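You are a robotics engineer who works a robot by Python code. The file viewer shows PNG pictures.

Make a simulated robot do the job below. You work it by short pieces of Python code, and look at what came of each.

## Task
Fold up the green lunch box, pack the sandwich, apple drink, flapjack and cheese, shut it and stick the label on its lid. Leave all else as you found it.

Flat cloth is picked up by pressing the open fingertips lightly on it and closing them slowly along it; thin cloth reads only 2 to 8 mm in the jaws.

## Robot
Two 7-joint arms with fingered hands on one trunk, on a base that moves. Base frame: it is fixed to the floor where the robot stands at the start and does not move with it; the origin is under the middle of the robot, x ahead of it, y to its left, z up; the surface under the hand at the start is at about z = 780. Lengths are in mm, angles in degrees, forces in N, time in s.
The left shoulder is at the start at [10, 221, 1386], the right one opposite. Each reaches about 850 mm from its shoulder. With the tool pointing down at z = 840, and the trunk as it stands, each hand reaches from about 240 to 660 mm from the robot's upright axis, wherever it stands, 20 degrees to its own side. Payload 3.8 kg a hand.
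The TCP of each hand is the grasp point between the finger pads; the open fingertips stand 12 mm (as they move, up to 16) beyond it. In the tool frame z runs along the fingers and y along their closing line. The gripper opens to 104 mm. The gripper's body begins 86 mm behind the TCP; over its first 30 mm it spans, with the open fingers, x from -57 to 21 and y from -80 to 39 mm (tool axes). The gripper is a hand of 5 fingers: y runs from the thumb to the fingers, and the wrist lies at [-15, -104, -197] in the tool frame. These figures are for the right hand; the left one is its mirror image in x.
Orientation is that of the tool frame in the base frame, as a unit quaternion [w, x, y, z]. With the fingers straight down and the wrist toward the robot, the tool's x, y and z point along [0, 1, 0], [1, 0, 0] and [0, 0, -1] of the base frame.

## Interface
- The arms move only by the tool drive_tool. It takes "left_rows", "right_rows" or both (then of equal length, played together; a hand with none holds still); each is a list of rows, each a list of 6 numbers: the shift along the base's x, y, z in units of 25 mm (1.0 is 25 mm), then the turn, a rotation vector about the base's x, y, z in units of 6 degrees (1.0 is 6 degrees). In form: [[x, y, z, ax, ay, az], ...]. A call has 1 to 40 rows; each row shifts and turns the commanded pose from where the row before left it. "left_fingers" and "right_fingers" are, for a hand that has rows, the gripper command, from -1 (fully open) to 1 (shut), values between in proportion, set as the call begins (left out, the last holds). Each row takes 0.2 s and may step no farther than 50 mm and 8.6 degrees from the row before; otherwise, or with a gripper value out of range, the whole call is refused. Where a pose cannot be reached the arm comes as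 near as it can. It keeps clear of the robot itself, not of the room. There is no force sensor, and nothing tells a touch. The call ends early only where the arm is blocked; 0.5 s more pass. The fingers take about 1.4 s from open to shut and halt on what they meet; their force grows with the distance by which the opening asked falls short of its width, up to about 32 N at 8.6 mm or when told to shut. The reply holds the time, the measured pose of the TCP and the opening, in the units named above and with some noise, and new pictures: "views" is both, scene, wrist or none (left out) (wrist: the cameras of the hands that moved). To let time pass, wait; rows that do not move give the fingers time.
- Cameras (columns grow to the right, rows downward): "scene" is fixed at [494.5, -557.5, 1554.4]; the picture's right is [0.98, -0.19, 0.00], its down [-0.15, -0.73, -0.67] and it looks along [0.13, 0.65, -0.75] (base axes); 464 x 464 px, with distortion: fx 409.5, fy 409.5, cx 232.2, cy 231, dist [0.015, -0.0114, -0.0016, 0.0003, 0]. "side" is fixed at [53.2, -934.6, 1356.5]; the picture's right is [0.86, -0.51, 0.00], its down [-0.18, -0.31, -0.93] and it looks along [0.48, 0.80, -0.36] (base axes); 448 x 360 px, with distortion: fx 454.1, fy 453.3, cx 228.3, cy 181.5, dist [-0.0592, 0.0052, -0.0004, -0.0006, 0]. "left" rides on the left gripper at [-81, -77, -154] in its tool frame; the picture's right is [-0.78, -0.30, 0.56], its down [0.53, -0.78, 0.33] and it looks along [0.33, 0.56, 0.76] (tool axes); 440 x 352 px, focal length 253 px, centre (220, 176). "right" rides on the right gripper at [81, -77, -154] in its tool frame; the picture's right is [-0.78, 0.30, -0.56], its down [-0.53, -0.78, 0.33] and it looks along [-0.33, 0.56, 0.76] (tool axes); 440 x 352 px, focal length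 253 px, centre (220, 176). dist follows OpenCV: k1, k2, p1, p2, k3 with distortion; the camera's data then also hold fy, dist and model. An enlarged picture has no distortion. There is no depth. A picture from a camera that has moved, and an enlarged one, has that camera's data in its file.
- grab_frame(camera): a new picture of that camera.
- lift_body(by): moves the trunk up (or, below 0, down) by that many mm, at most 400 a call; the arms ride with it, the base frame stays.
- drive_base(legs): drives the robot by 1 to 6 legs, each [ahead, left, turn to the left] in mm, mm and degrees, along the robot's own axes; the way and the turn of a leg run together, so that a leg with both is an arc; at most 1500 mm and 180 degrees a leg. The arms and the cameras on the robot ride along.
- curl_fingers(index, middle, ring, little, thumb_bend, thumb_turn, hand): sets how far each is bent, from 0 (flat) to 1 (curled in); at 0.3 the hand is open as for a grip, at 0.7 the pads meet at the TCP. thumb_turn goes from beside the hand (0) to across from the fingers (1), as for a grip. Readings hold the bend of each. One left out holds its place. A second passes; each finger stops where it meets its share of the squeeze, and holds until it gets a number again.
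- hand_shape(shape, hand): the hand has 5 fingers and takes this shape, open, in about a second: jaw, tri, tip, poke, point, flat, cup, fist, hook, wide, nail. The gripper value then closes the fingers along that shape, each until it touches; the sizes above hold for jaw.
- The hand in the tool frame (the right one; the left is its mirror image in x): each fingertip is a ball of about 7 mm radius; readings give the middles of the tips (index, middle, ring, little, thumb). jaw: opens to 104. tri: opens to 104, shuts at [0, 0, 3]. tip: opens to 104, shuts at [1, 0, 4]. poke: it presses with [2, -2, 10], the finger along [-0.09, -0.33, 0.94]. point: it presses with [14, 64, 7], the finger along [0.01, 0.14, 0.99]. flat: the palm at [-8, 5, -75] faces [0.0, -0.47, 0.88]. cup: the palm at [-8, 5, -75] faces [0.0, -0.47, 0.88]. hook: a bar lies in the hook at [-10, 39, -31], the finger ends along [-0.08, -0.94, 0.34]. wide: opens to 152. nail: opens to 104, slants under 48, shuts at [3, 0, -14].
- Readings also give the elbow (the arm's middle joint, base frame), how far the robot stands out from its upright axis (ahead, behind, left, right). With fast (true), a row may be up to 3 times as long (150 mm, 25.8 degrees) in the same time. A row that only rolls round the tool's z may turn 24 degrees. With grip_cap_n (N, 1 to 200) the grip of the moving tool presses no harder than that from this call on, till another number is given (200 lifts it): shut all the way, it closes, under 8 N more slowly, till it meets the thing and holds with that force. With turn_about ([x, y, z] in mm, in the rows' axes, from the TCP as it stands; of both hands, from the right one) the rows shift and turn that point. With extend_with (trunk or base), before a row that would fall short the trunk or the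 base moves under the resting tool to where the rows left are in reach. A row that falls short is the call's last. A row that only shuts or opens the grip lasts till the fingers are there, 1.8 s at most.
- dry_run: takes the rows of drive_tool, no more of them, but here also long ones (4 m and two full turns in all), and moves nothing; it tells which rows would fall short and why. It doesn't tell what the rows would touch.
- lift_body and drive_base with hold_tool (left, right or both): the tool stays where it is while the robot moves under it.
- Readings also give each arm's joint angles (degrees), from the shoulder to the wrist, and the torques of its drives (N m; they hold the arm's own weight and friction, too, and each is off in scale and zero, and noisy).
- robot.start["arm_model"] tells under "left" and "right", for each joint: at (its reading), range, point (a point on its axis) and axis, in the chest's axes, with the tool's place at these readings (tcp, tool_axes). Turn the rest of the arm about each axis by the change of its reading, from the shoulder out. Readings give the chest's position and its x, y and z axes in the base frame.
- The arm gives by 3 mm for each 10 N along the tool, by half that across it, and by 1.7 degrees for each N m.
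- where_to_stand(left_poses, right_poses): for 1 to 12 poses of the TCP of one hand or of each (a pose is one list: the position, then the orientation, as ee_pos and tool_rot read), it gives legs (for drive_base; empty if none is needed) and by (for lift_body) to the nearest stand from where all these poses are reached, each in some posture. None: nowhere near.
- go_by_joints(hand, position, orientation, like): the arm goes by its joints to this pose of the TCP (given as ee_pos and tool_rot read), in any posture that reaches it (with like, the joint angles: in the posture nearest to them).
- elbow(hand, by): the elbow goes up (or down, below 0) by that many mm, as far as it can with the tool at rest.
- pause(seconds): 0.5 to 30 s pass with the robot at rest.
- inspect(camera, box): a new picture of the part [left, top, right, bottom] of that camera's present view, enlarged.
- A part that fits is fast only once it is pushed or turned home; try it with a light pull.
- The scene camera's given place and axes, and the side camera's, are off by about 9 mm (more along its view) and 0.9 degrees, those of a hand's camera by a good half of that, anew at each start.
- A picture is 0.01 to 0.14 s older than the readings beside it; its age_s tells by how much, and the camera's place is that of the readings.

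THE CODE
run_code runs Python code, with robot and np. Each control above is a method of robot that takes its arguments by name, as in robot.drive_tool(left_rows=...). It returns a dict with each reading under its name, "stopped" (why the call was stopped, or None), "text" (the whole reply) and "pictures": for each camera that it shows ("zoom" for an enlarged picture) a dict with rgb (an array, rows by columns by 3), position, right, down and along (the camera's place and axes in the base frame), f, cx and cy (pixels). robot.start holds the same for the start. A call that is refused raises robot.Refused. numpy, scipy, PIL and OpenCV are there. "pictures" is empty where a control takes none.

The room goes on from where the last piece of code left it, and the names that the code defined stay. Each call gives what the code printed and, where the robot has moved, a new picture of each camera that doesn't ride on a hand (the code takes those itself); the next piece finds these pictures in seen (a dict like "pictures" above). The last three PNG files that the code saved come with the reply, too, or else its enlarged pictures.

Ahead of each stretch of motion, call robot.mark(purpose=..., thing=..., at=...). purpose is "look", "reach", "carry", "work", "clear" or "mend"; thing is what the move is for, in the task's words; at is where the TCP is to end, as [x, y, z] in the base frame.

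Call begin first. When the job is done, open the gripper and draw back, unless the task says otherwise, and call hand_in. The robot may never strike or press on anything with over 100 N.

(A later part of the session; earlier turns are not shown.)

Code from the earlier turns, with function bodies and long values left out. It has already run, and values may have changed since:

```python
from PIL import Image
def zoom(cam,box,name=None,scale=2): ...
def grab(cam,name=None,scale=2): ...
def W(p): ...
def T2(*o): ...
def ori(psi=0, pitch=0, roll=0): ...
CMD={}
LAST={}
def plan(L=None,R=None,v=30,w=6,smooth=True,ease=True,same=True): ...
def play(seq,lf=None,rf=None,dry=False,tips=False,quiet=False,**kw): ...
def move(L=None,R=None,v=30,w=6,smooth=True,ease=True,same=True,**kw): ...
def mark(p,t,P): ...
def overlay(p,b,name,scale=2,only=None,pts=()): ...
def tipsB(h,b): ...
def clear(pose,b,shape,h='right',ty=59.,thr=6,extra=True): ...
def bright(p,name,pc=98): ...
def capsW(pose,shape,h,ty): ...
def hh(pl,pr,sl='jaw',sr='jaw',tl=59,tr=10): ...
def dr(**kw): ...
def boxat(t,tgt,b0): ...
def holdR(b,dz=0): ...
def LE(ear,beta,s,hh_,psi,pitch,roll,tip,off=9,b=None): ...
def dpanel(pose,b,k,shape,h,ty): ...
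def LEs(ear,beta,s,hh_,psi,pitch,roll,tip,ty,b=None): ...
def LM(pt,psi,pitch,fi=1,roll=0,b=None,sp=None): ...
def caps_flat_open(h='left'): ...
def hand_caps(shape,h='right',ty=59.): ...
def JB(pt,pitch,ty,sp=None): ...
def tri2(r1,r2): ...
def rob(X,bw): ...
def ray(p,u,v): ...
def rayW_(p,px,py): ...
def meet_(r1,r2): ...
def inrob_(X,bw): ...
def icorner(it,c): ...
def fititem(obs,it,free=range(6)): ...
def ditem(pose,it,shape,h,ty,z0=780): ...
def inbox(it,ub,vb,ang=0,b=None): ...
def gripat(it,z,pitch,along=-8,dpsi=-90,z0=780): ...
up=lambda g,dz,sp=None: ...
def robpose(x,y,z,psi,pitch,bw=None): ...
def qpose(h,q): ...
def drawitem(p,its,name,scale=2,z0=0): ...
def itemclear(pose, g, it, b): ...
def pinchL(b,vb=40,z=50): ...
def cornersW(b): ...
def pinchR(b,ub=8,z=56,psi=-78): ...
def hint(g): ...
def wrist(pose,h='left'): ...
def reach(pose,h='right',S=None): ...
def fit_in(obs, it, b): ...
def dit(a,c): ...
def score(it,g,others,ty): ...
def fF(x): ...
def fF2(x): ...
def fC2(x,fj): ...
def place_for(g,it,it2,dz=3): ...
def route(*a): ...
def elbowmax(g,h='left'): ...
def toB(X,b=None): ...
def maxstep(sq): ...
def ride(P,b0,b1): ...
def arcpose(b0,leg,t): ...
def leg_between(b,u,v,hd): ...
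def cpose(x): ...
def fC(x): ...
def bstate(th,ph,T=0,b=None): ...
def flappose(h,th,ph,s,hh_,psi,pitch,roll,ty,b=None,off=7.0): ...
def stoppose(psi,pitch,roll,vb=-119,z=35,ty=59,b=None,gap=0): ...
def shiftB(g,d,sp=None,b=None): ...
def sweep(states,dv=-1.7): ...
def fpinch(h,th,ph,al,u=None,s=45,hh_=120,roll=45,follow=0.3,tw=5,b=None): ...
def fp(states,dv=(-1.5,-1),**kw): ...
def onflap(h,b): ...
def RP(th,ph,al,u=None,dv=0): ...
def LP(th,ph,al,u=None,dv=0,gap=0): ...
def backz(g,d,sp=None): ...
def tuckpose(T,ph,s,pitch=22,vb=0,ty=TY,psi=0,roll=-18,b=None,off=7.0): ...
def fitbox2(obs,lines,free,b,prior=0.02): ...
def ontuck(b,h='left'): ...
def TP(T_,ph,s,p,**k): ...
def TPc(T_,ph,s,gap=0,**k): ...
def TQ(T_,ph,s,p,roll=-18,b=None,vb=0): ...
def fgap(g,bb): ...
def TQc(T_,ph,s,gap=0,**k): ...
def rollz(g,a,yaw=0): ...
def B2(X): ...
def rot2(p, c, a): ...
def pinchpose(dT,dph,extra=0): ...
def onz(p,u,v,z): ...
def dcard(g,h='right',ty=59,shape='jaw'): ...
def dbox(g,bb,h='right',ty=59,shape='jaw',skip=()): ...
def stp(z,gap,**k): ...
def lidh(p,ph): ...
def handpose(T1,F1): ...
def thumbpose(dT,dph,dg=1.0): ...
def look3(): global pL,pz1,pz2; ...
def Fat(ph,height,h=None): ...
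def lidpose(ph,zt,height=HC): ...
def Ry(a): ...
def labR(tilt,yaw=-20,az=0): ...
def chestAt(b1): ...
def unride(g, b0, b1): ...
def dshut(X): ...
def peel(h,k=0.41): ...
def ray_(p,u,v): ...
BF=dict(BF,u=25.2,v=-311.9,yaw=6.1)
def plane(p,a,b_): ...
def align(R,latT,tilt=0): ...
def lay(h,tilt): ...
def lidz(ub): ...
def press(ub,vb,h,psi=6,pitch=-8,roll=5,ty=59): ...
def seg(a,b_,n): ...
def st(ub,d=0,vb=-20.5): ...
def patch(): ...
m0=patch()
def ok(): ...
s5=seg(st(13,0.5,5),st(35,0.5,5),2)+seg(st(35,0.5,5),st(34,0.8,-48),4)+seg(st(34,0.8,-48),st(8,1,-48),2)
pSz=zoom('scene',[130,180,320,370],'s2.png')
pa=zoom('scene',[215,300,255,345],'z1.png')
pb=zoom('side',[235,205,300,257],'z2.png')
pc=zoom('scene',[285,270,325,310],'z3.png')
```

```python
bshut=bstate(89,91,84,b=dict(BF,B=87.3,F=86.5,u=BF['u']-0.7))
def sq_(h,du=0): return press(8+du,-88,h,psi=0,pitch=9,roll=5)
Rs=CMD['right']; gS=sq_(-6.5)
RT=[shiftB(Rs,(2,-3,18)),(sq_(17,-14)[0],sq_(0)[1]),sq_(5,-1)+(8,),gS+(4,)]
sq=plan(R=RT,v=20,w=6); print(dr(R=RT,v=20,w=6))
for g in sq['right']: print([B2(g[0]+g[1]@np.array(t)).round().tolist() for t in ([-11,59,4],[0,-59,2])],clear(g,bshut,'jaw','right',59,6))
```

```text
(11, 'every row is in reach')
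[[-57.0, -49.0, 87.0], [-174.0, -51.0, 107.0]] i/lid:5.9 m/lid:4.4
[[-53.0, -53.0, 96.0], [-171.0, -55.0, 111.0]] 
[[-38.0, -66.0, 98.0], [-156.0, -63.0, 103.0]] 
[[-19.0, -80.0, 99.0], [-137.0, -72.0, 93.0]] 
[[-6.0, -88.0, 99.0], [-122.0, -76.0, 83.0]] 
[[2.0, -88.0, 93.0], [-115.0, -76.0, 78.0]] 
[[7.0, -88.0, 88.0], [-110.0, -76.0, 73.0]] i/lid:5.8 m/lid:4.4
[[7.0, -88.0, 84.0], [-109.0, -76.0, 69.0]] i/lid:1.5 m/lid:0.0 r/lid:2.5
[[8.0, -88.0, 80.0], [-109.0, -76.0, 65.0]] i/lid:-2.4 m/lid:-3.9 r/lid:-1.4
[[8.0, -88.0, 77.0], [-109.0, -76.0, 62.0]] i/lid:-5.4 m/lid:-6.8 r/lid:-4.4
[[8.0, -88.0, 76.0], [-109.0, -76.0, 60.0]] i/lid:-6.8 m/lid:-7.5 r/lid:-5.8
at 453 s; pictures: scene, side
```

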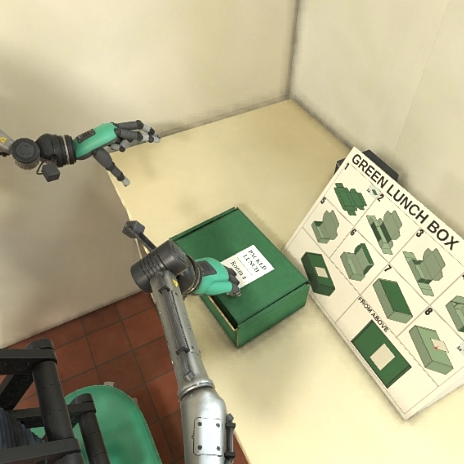

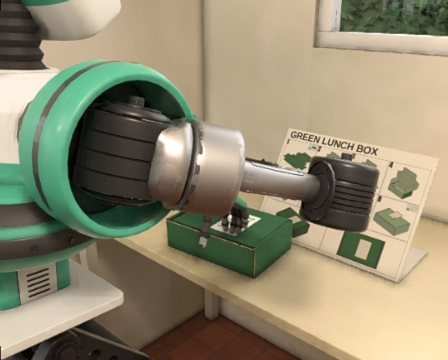

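```python
gS=sq_(-7.5,-1); RT[-1]=gS+(4,); RT[-2]=sq_(5,-2)+(8,)
mark('mend','lunch box (square up lid and front wall)',gS[0])
r=move(R=RT,v=20,w=6,tips=True); print(tipsB('right',BF).round(1).tolist(),LAST['right_joint torques'])
tb=tipsB('right',BF); assert tb[4][0]<-100 and tb[4][2]<74, tb
r=play({'right':[gS]},rf=-0.62,grip_cap_n=10,tips=True); print(tipsB('right',BF).round(1).tolist(),LAST['right_joint torques'])
pSz=zoom('scene',[130,180,320,370],'s2.png'); pb=zoom('side',[225,200,300,260],'z2.png')
```

```text
right: P [ -17.4 -393.4  859.2] dev [0.8 0.1 5.8] rot [-0.1 -1.4  0.1] w 97.4 elbow [-241. -744. 1110.] q [ 71.  34. -96. 109.  17. -66.  90.]
   tips [[39.4, -381.5, 867.2], [41.7, -397.9, 866.3], [44.6, -414.9, 867.6], [39.4, -432.6, 884.7], [-75.5, -399.2, 846.8]] bend [0.3, 0.3, 0.3, 0.31, 0.34, 0.97]
[[6.7, -70.7, 84.2], [7.3, -87.3, 83.3], [8.4, -104.5, 84.6], [1.3, -121.6, 101.7], [-109.4, -76.1, 63.8]] [9.68, 1.27, 4.2, 1.04, 0.15, -0.13, 0.02]
right: P [ -18.  -392.4  857.6] dev [0.2 1.2 4.2] rot [-0.  -1.5  0.1] w 90.4 elbow [-241. -744. 1110.] q [ 71.  34. -96. 109.  17. -66.  90.]
   tips [[32.7, -382.3, 862.7], [40.3, -397.8, 863.4], [33.8, -414.8, 863.8], [32.2, -430.7, 877.9], [-66.0, -397.0, 845.7]] bend [0.34, 0.31, 0.37, 0.39, 0.39, 0.98]
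[[-0.1, -70.8, 79.7], [5.9, -87.0, 80.4], [-2.4, -103.2, 80.8], [-5.7, -118.9, 94.9], [-99.7, -74.9, 62.7]] [8.67, 1.01, 3.39, 1.82, 0.43, -0.03, 0.08]
at 457 s; pictures: scene, side, s2.png, z2.png
```

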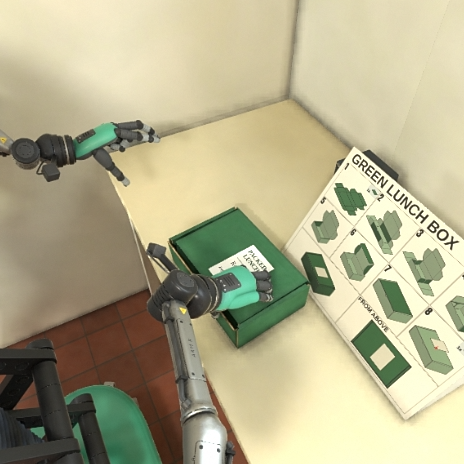

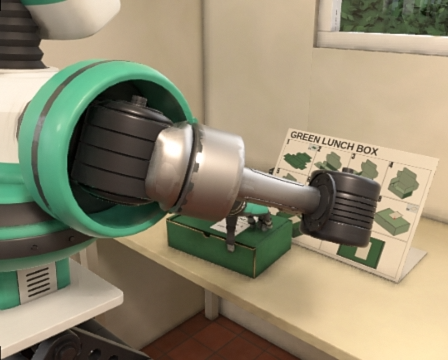

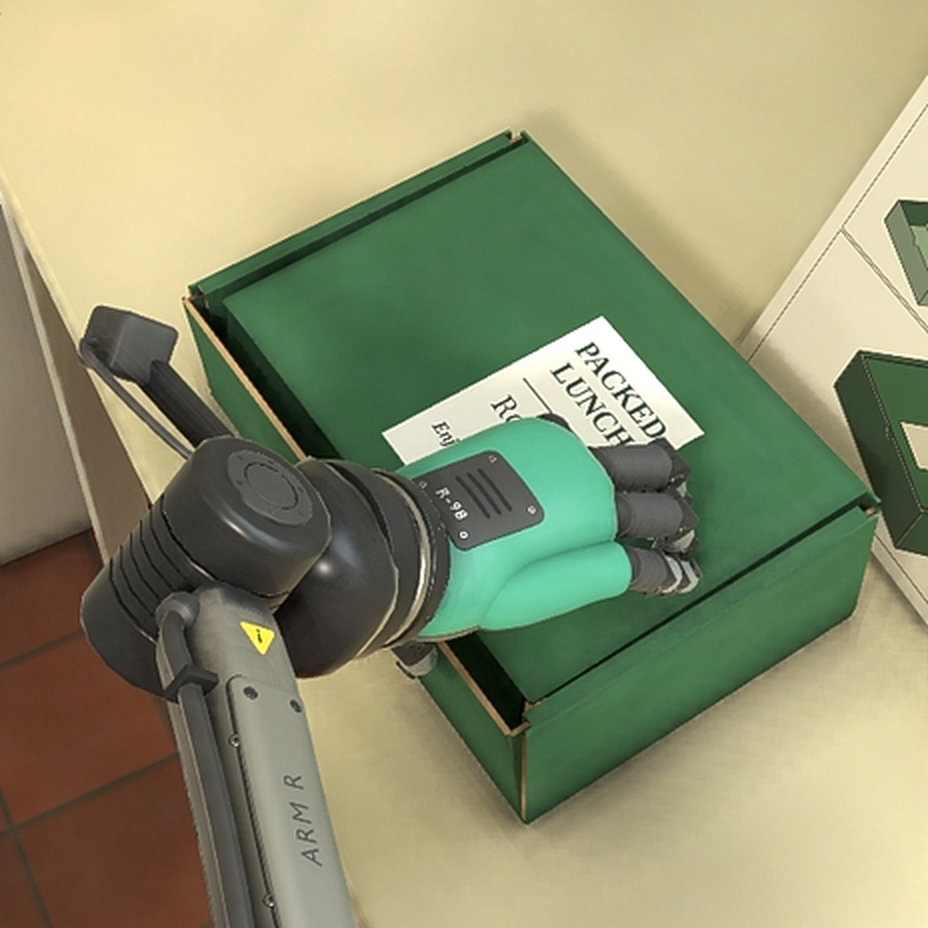

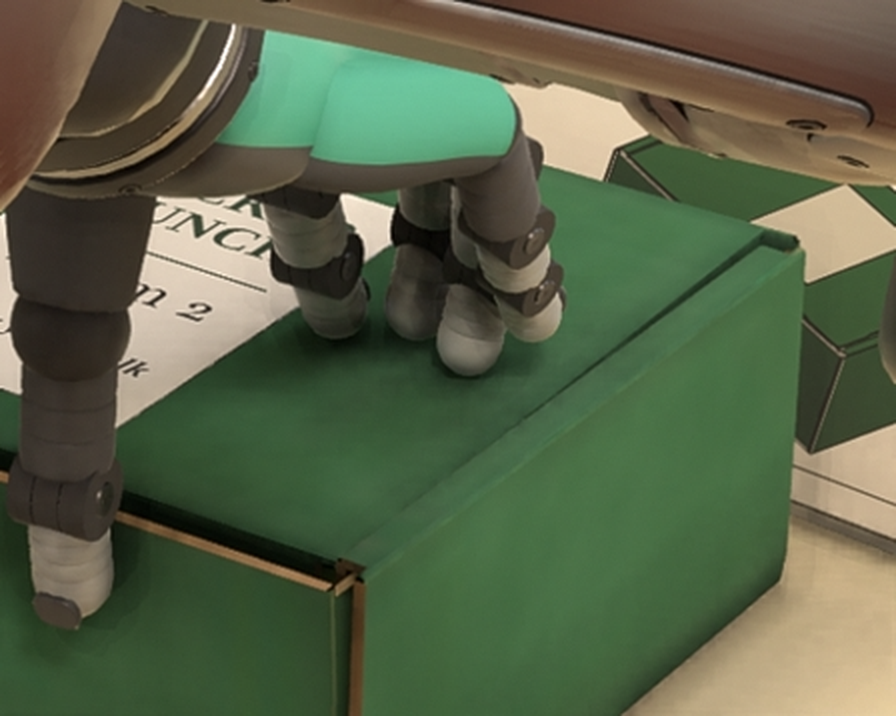

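```python
r=play({'right':[gS]*2},rf=-0.4,grip_cap_n=18,tips=True); print(tipsB('right',BF).round(1).tolist(),LAST['right_joint torques'])
pSz=zoom('scene',[130,180,320,370],'s2.png'); pb=zoom('side',[225,200,300,260],'z2.png')
```

```text
right: P [ -19.1 -392.2  858.6] dev [-0.9  1.4  5.2] rot [-0.  -1.9  0.1] w 74.2 elbow [-245. -743. 1105.] q [ 71.  34. -96. 109.  16. -66.  90.]
   tips [[24.8, -381.8, 862.9], [35.0, -397.3, 864.2], [30.5, -415.3, 865.2], [28.8, -430.6, 878.8], [-54.7, -395.9, 848.0]] bend [0.39, 0.34, 0.4, 0.41, 0.46, 0.99]
[[-7.9, -69.4, 79.9], [0.7, -86.0, 81.2], [-5.7, -103.3, 82.2], [-9.0, -118.4, 95.8], [-88.3, -75.0, 65.0]] [9.84, 1.45, 4.08, 0.14, 0.28, -0.03, 0.0]
at 457 s; pictures: scene, side, s2.png, z2.png
```

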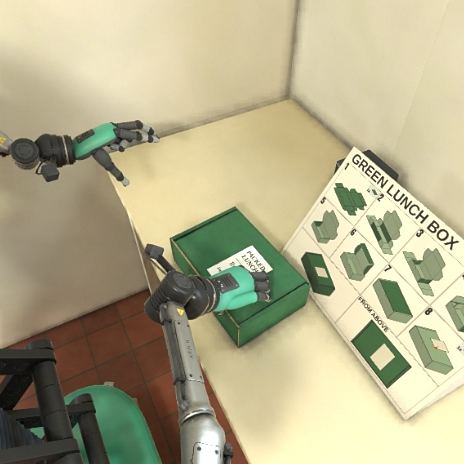

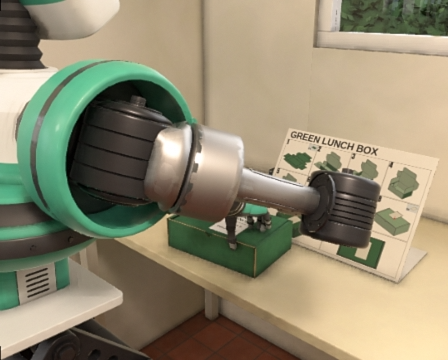

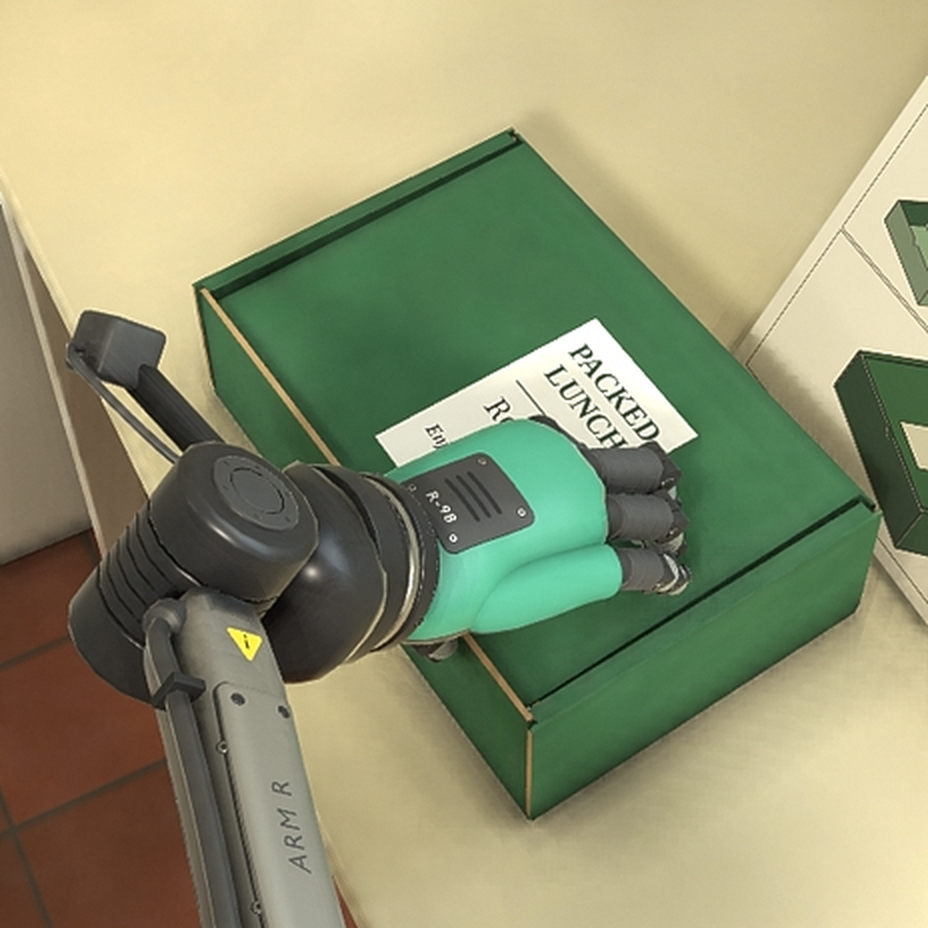

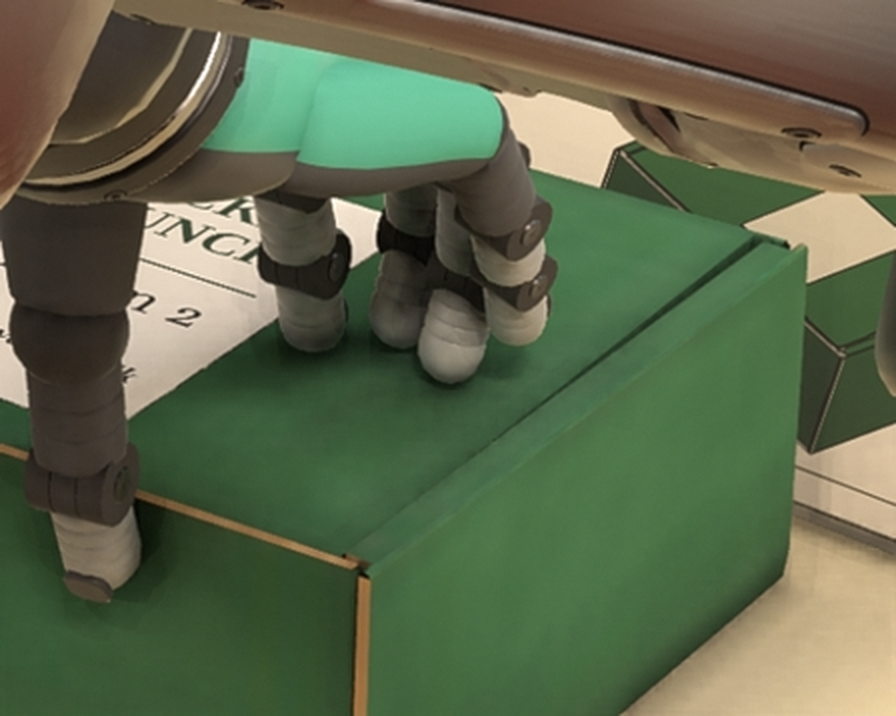

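```python
Rs=CMD['right']; gEndR=(np.array([-75.,-545,965]),ori(15,10,0))
RT=[shiftB(Rs,(-3,0,9),7),shiftB(Rs,(-12,-2,32)),(np.array([-50.,-450,930]),ori(10,10,3)),gEndR]
sq=plan(R=RT,v=28,w=5); print(dr(R=RT,v=28,w=5))
k=next(i for i,g in enumerate(sq['right']) if g[0][2]>Rs[0][2]+22)
mark('clear','lunch box',gEndR[0])
r=play({'right':sq['right'][:k+1]},quiet=True)
r=play({'right':sq['right'][k+1:]},rf=-1,tips=True)
pS1=zoom('scene',[130,180,320,370],'s2.png'); pD1=zoom('side',[160,190,300,290],'z2.png')
```

```text
(11, 'every row is in reach')
right: P [ -76.  -544.3  966.7] dev [-1.   0.7  1.7] rot [0.1 0.  0.1] w 98.1 elbow [-367. -876. 1187.] q [ 81.  73. -91. 137.  36. -57.  65.]
   tips [[-21.8, -523.3, 974.2], [-16.7, -539.7, 973.2], [-12.5, -554.7, 976.3], [-14.6, -571.6, 994.9], [-131.7, -559.5, 954.1]] bend [0.31, 0.3, 0.3, 0.31, 0.34, 0.98]
at 461 s; pictures: scene, side, s2.png, z2.png
```

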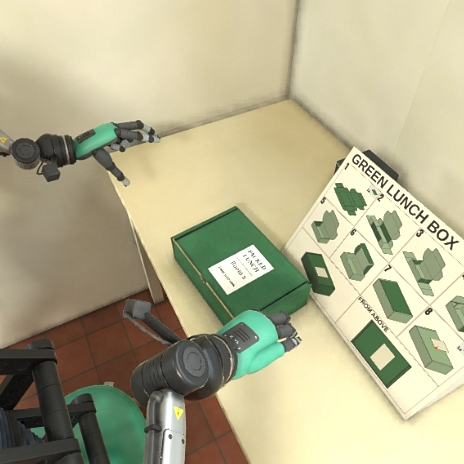

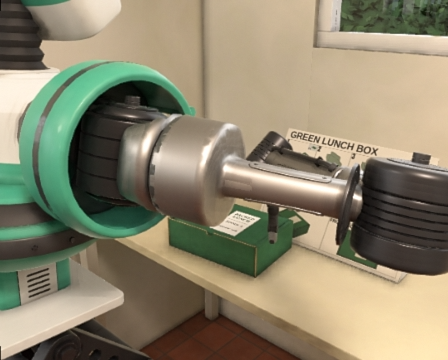

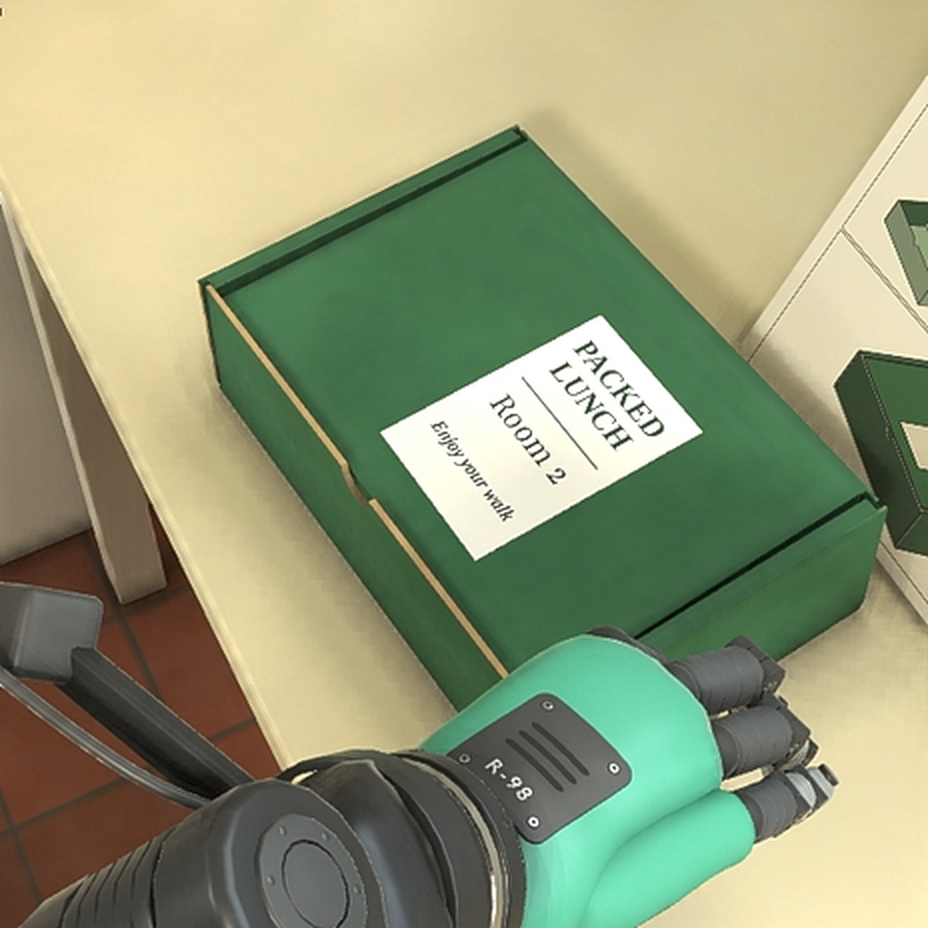

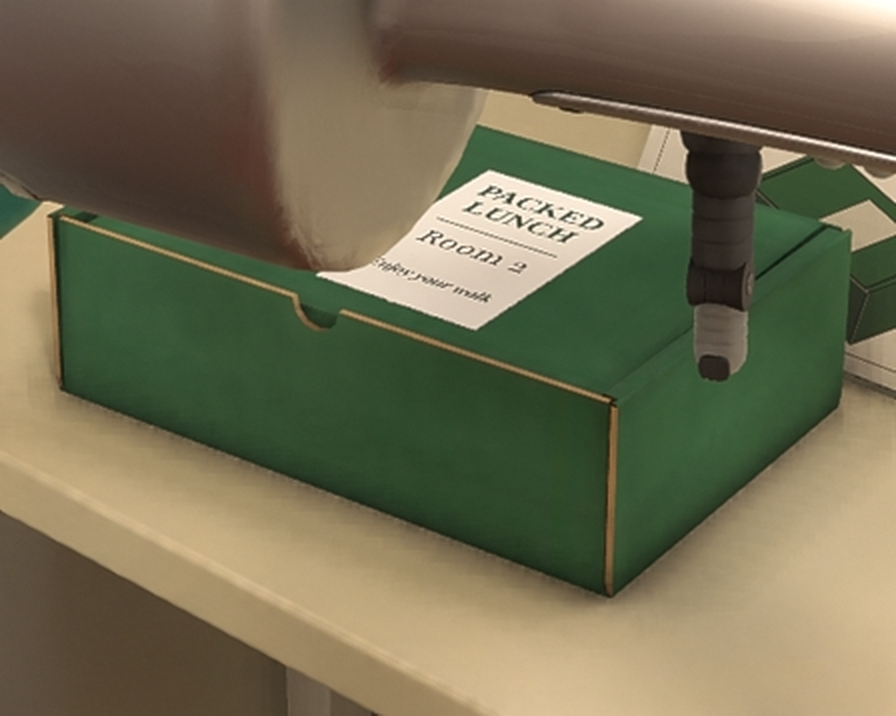

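```python
r=robot.pause(seconds=3); LAST.update({k:v for k,v in r.items() if k!='pictures'})
pS2=zoom('scene',[130,180,320,370],'s2.png'); pR=grab('right','r0.png')
print('change',np.abs(np.asarray(pS1['rgb']).astype(float)-np.asarray(pS2['rgb']).astype(float)).mean())
a=np.asarray(robot.start['pictures']['scene']['rgb']).astype(np.uint8); b_=np.asarray(robot.grab_frame(camera='scene')['pictures']['scene']['rgb']).astype(np.uint8)
Image.fromarray(np.hstack([a,b_])).resize((1392,696),Image.LANCZOS).save('cmp.png')
print([B2(onz(pS2,u,v,783+z)).round(1).tolist() for u,v,z in ((601,315,76.5),(704,432,76.5),(475,560,73.5),(380,433,73.5))],B2(onz(pS2,886,508,860)).round(1),B2(onz(pS2,199,281,860)).round(1))
```

```text
change 2.5782163471066193
[[55.8, 16.0, 76.5], [54.1, -60.6, 76.5], [-60.4, -56.8, 73.5], [-58.7, 18.9, 73.5]] [  91.9 -133.6   77. ] [-82.8 135.   77. ]
at 464 s; pictures: scene, side, s2.png, r0.png, cmp.png
```

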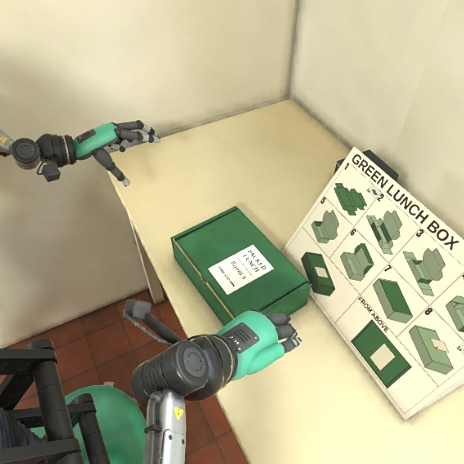

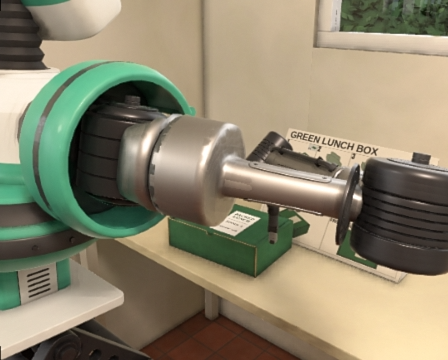

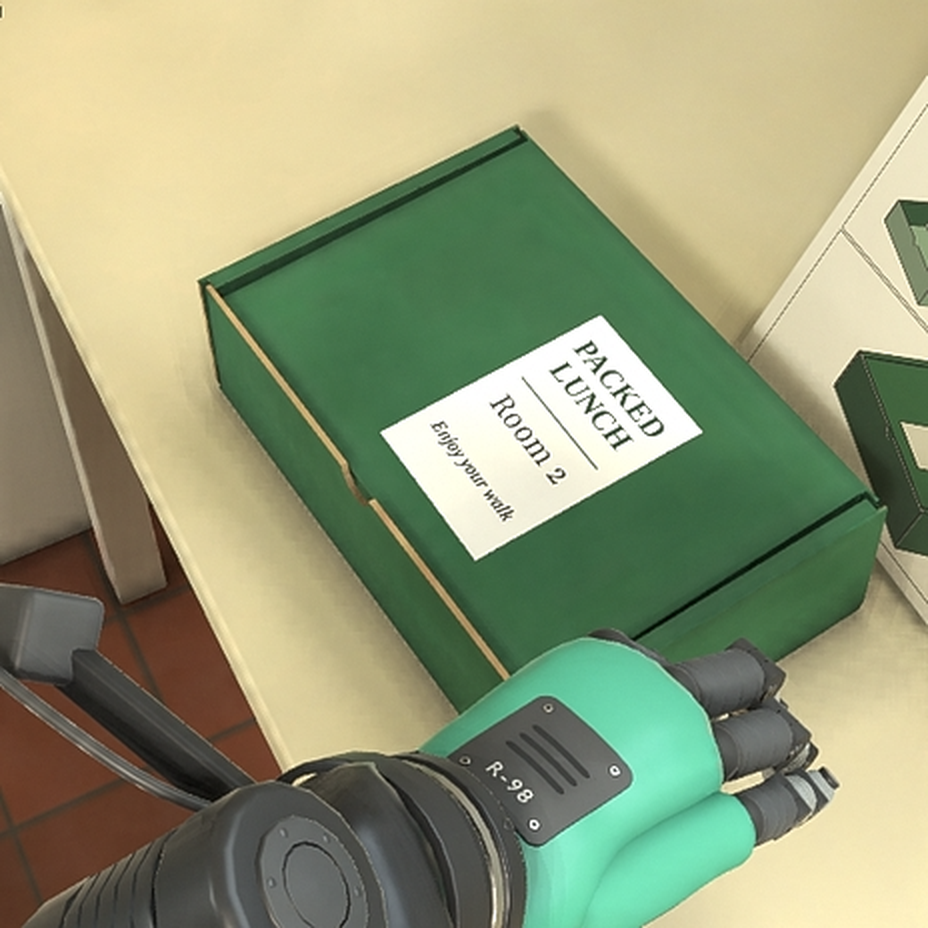

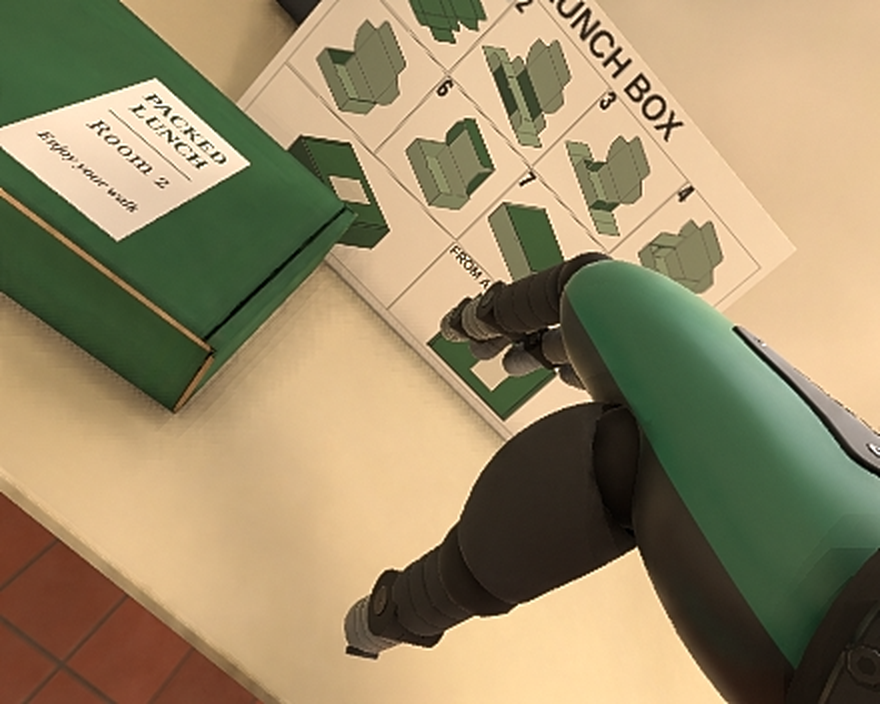

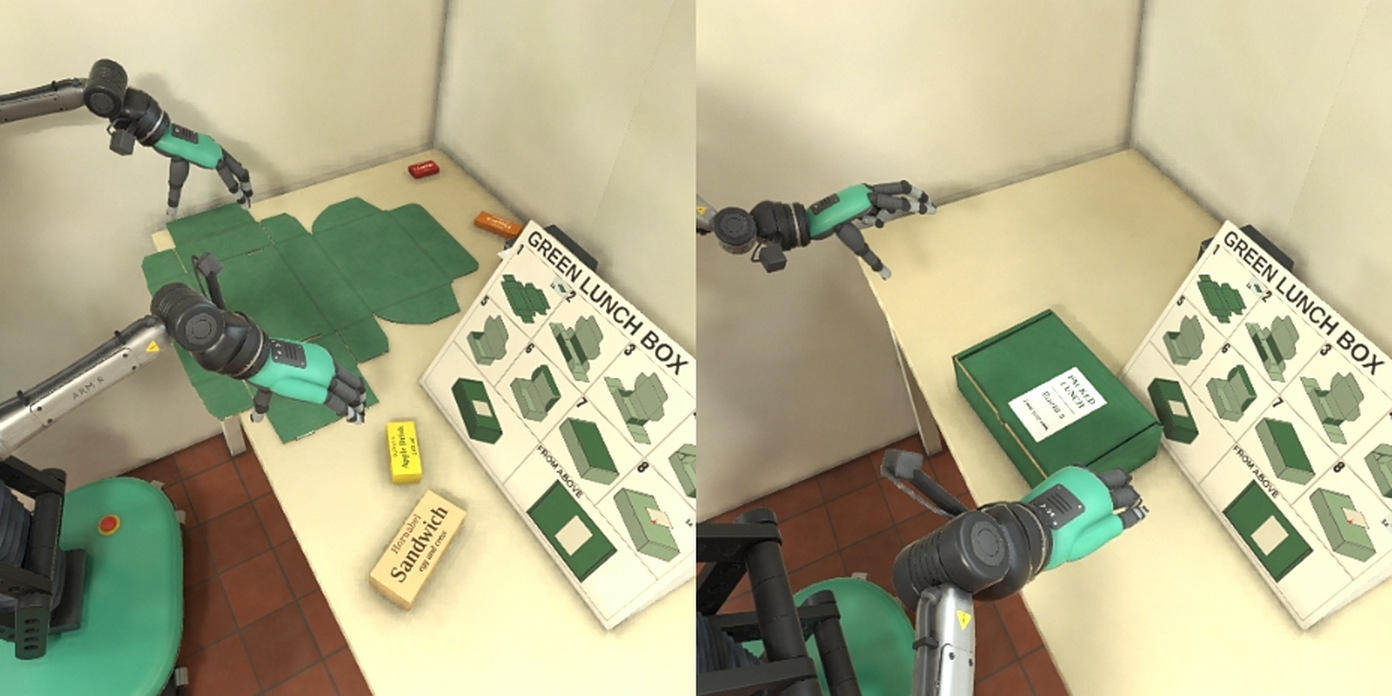

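Request:
hand_in()

```text
Handed in.
```

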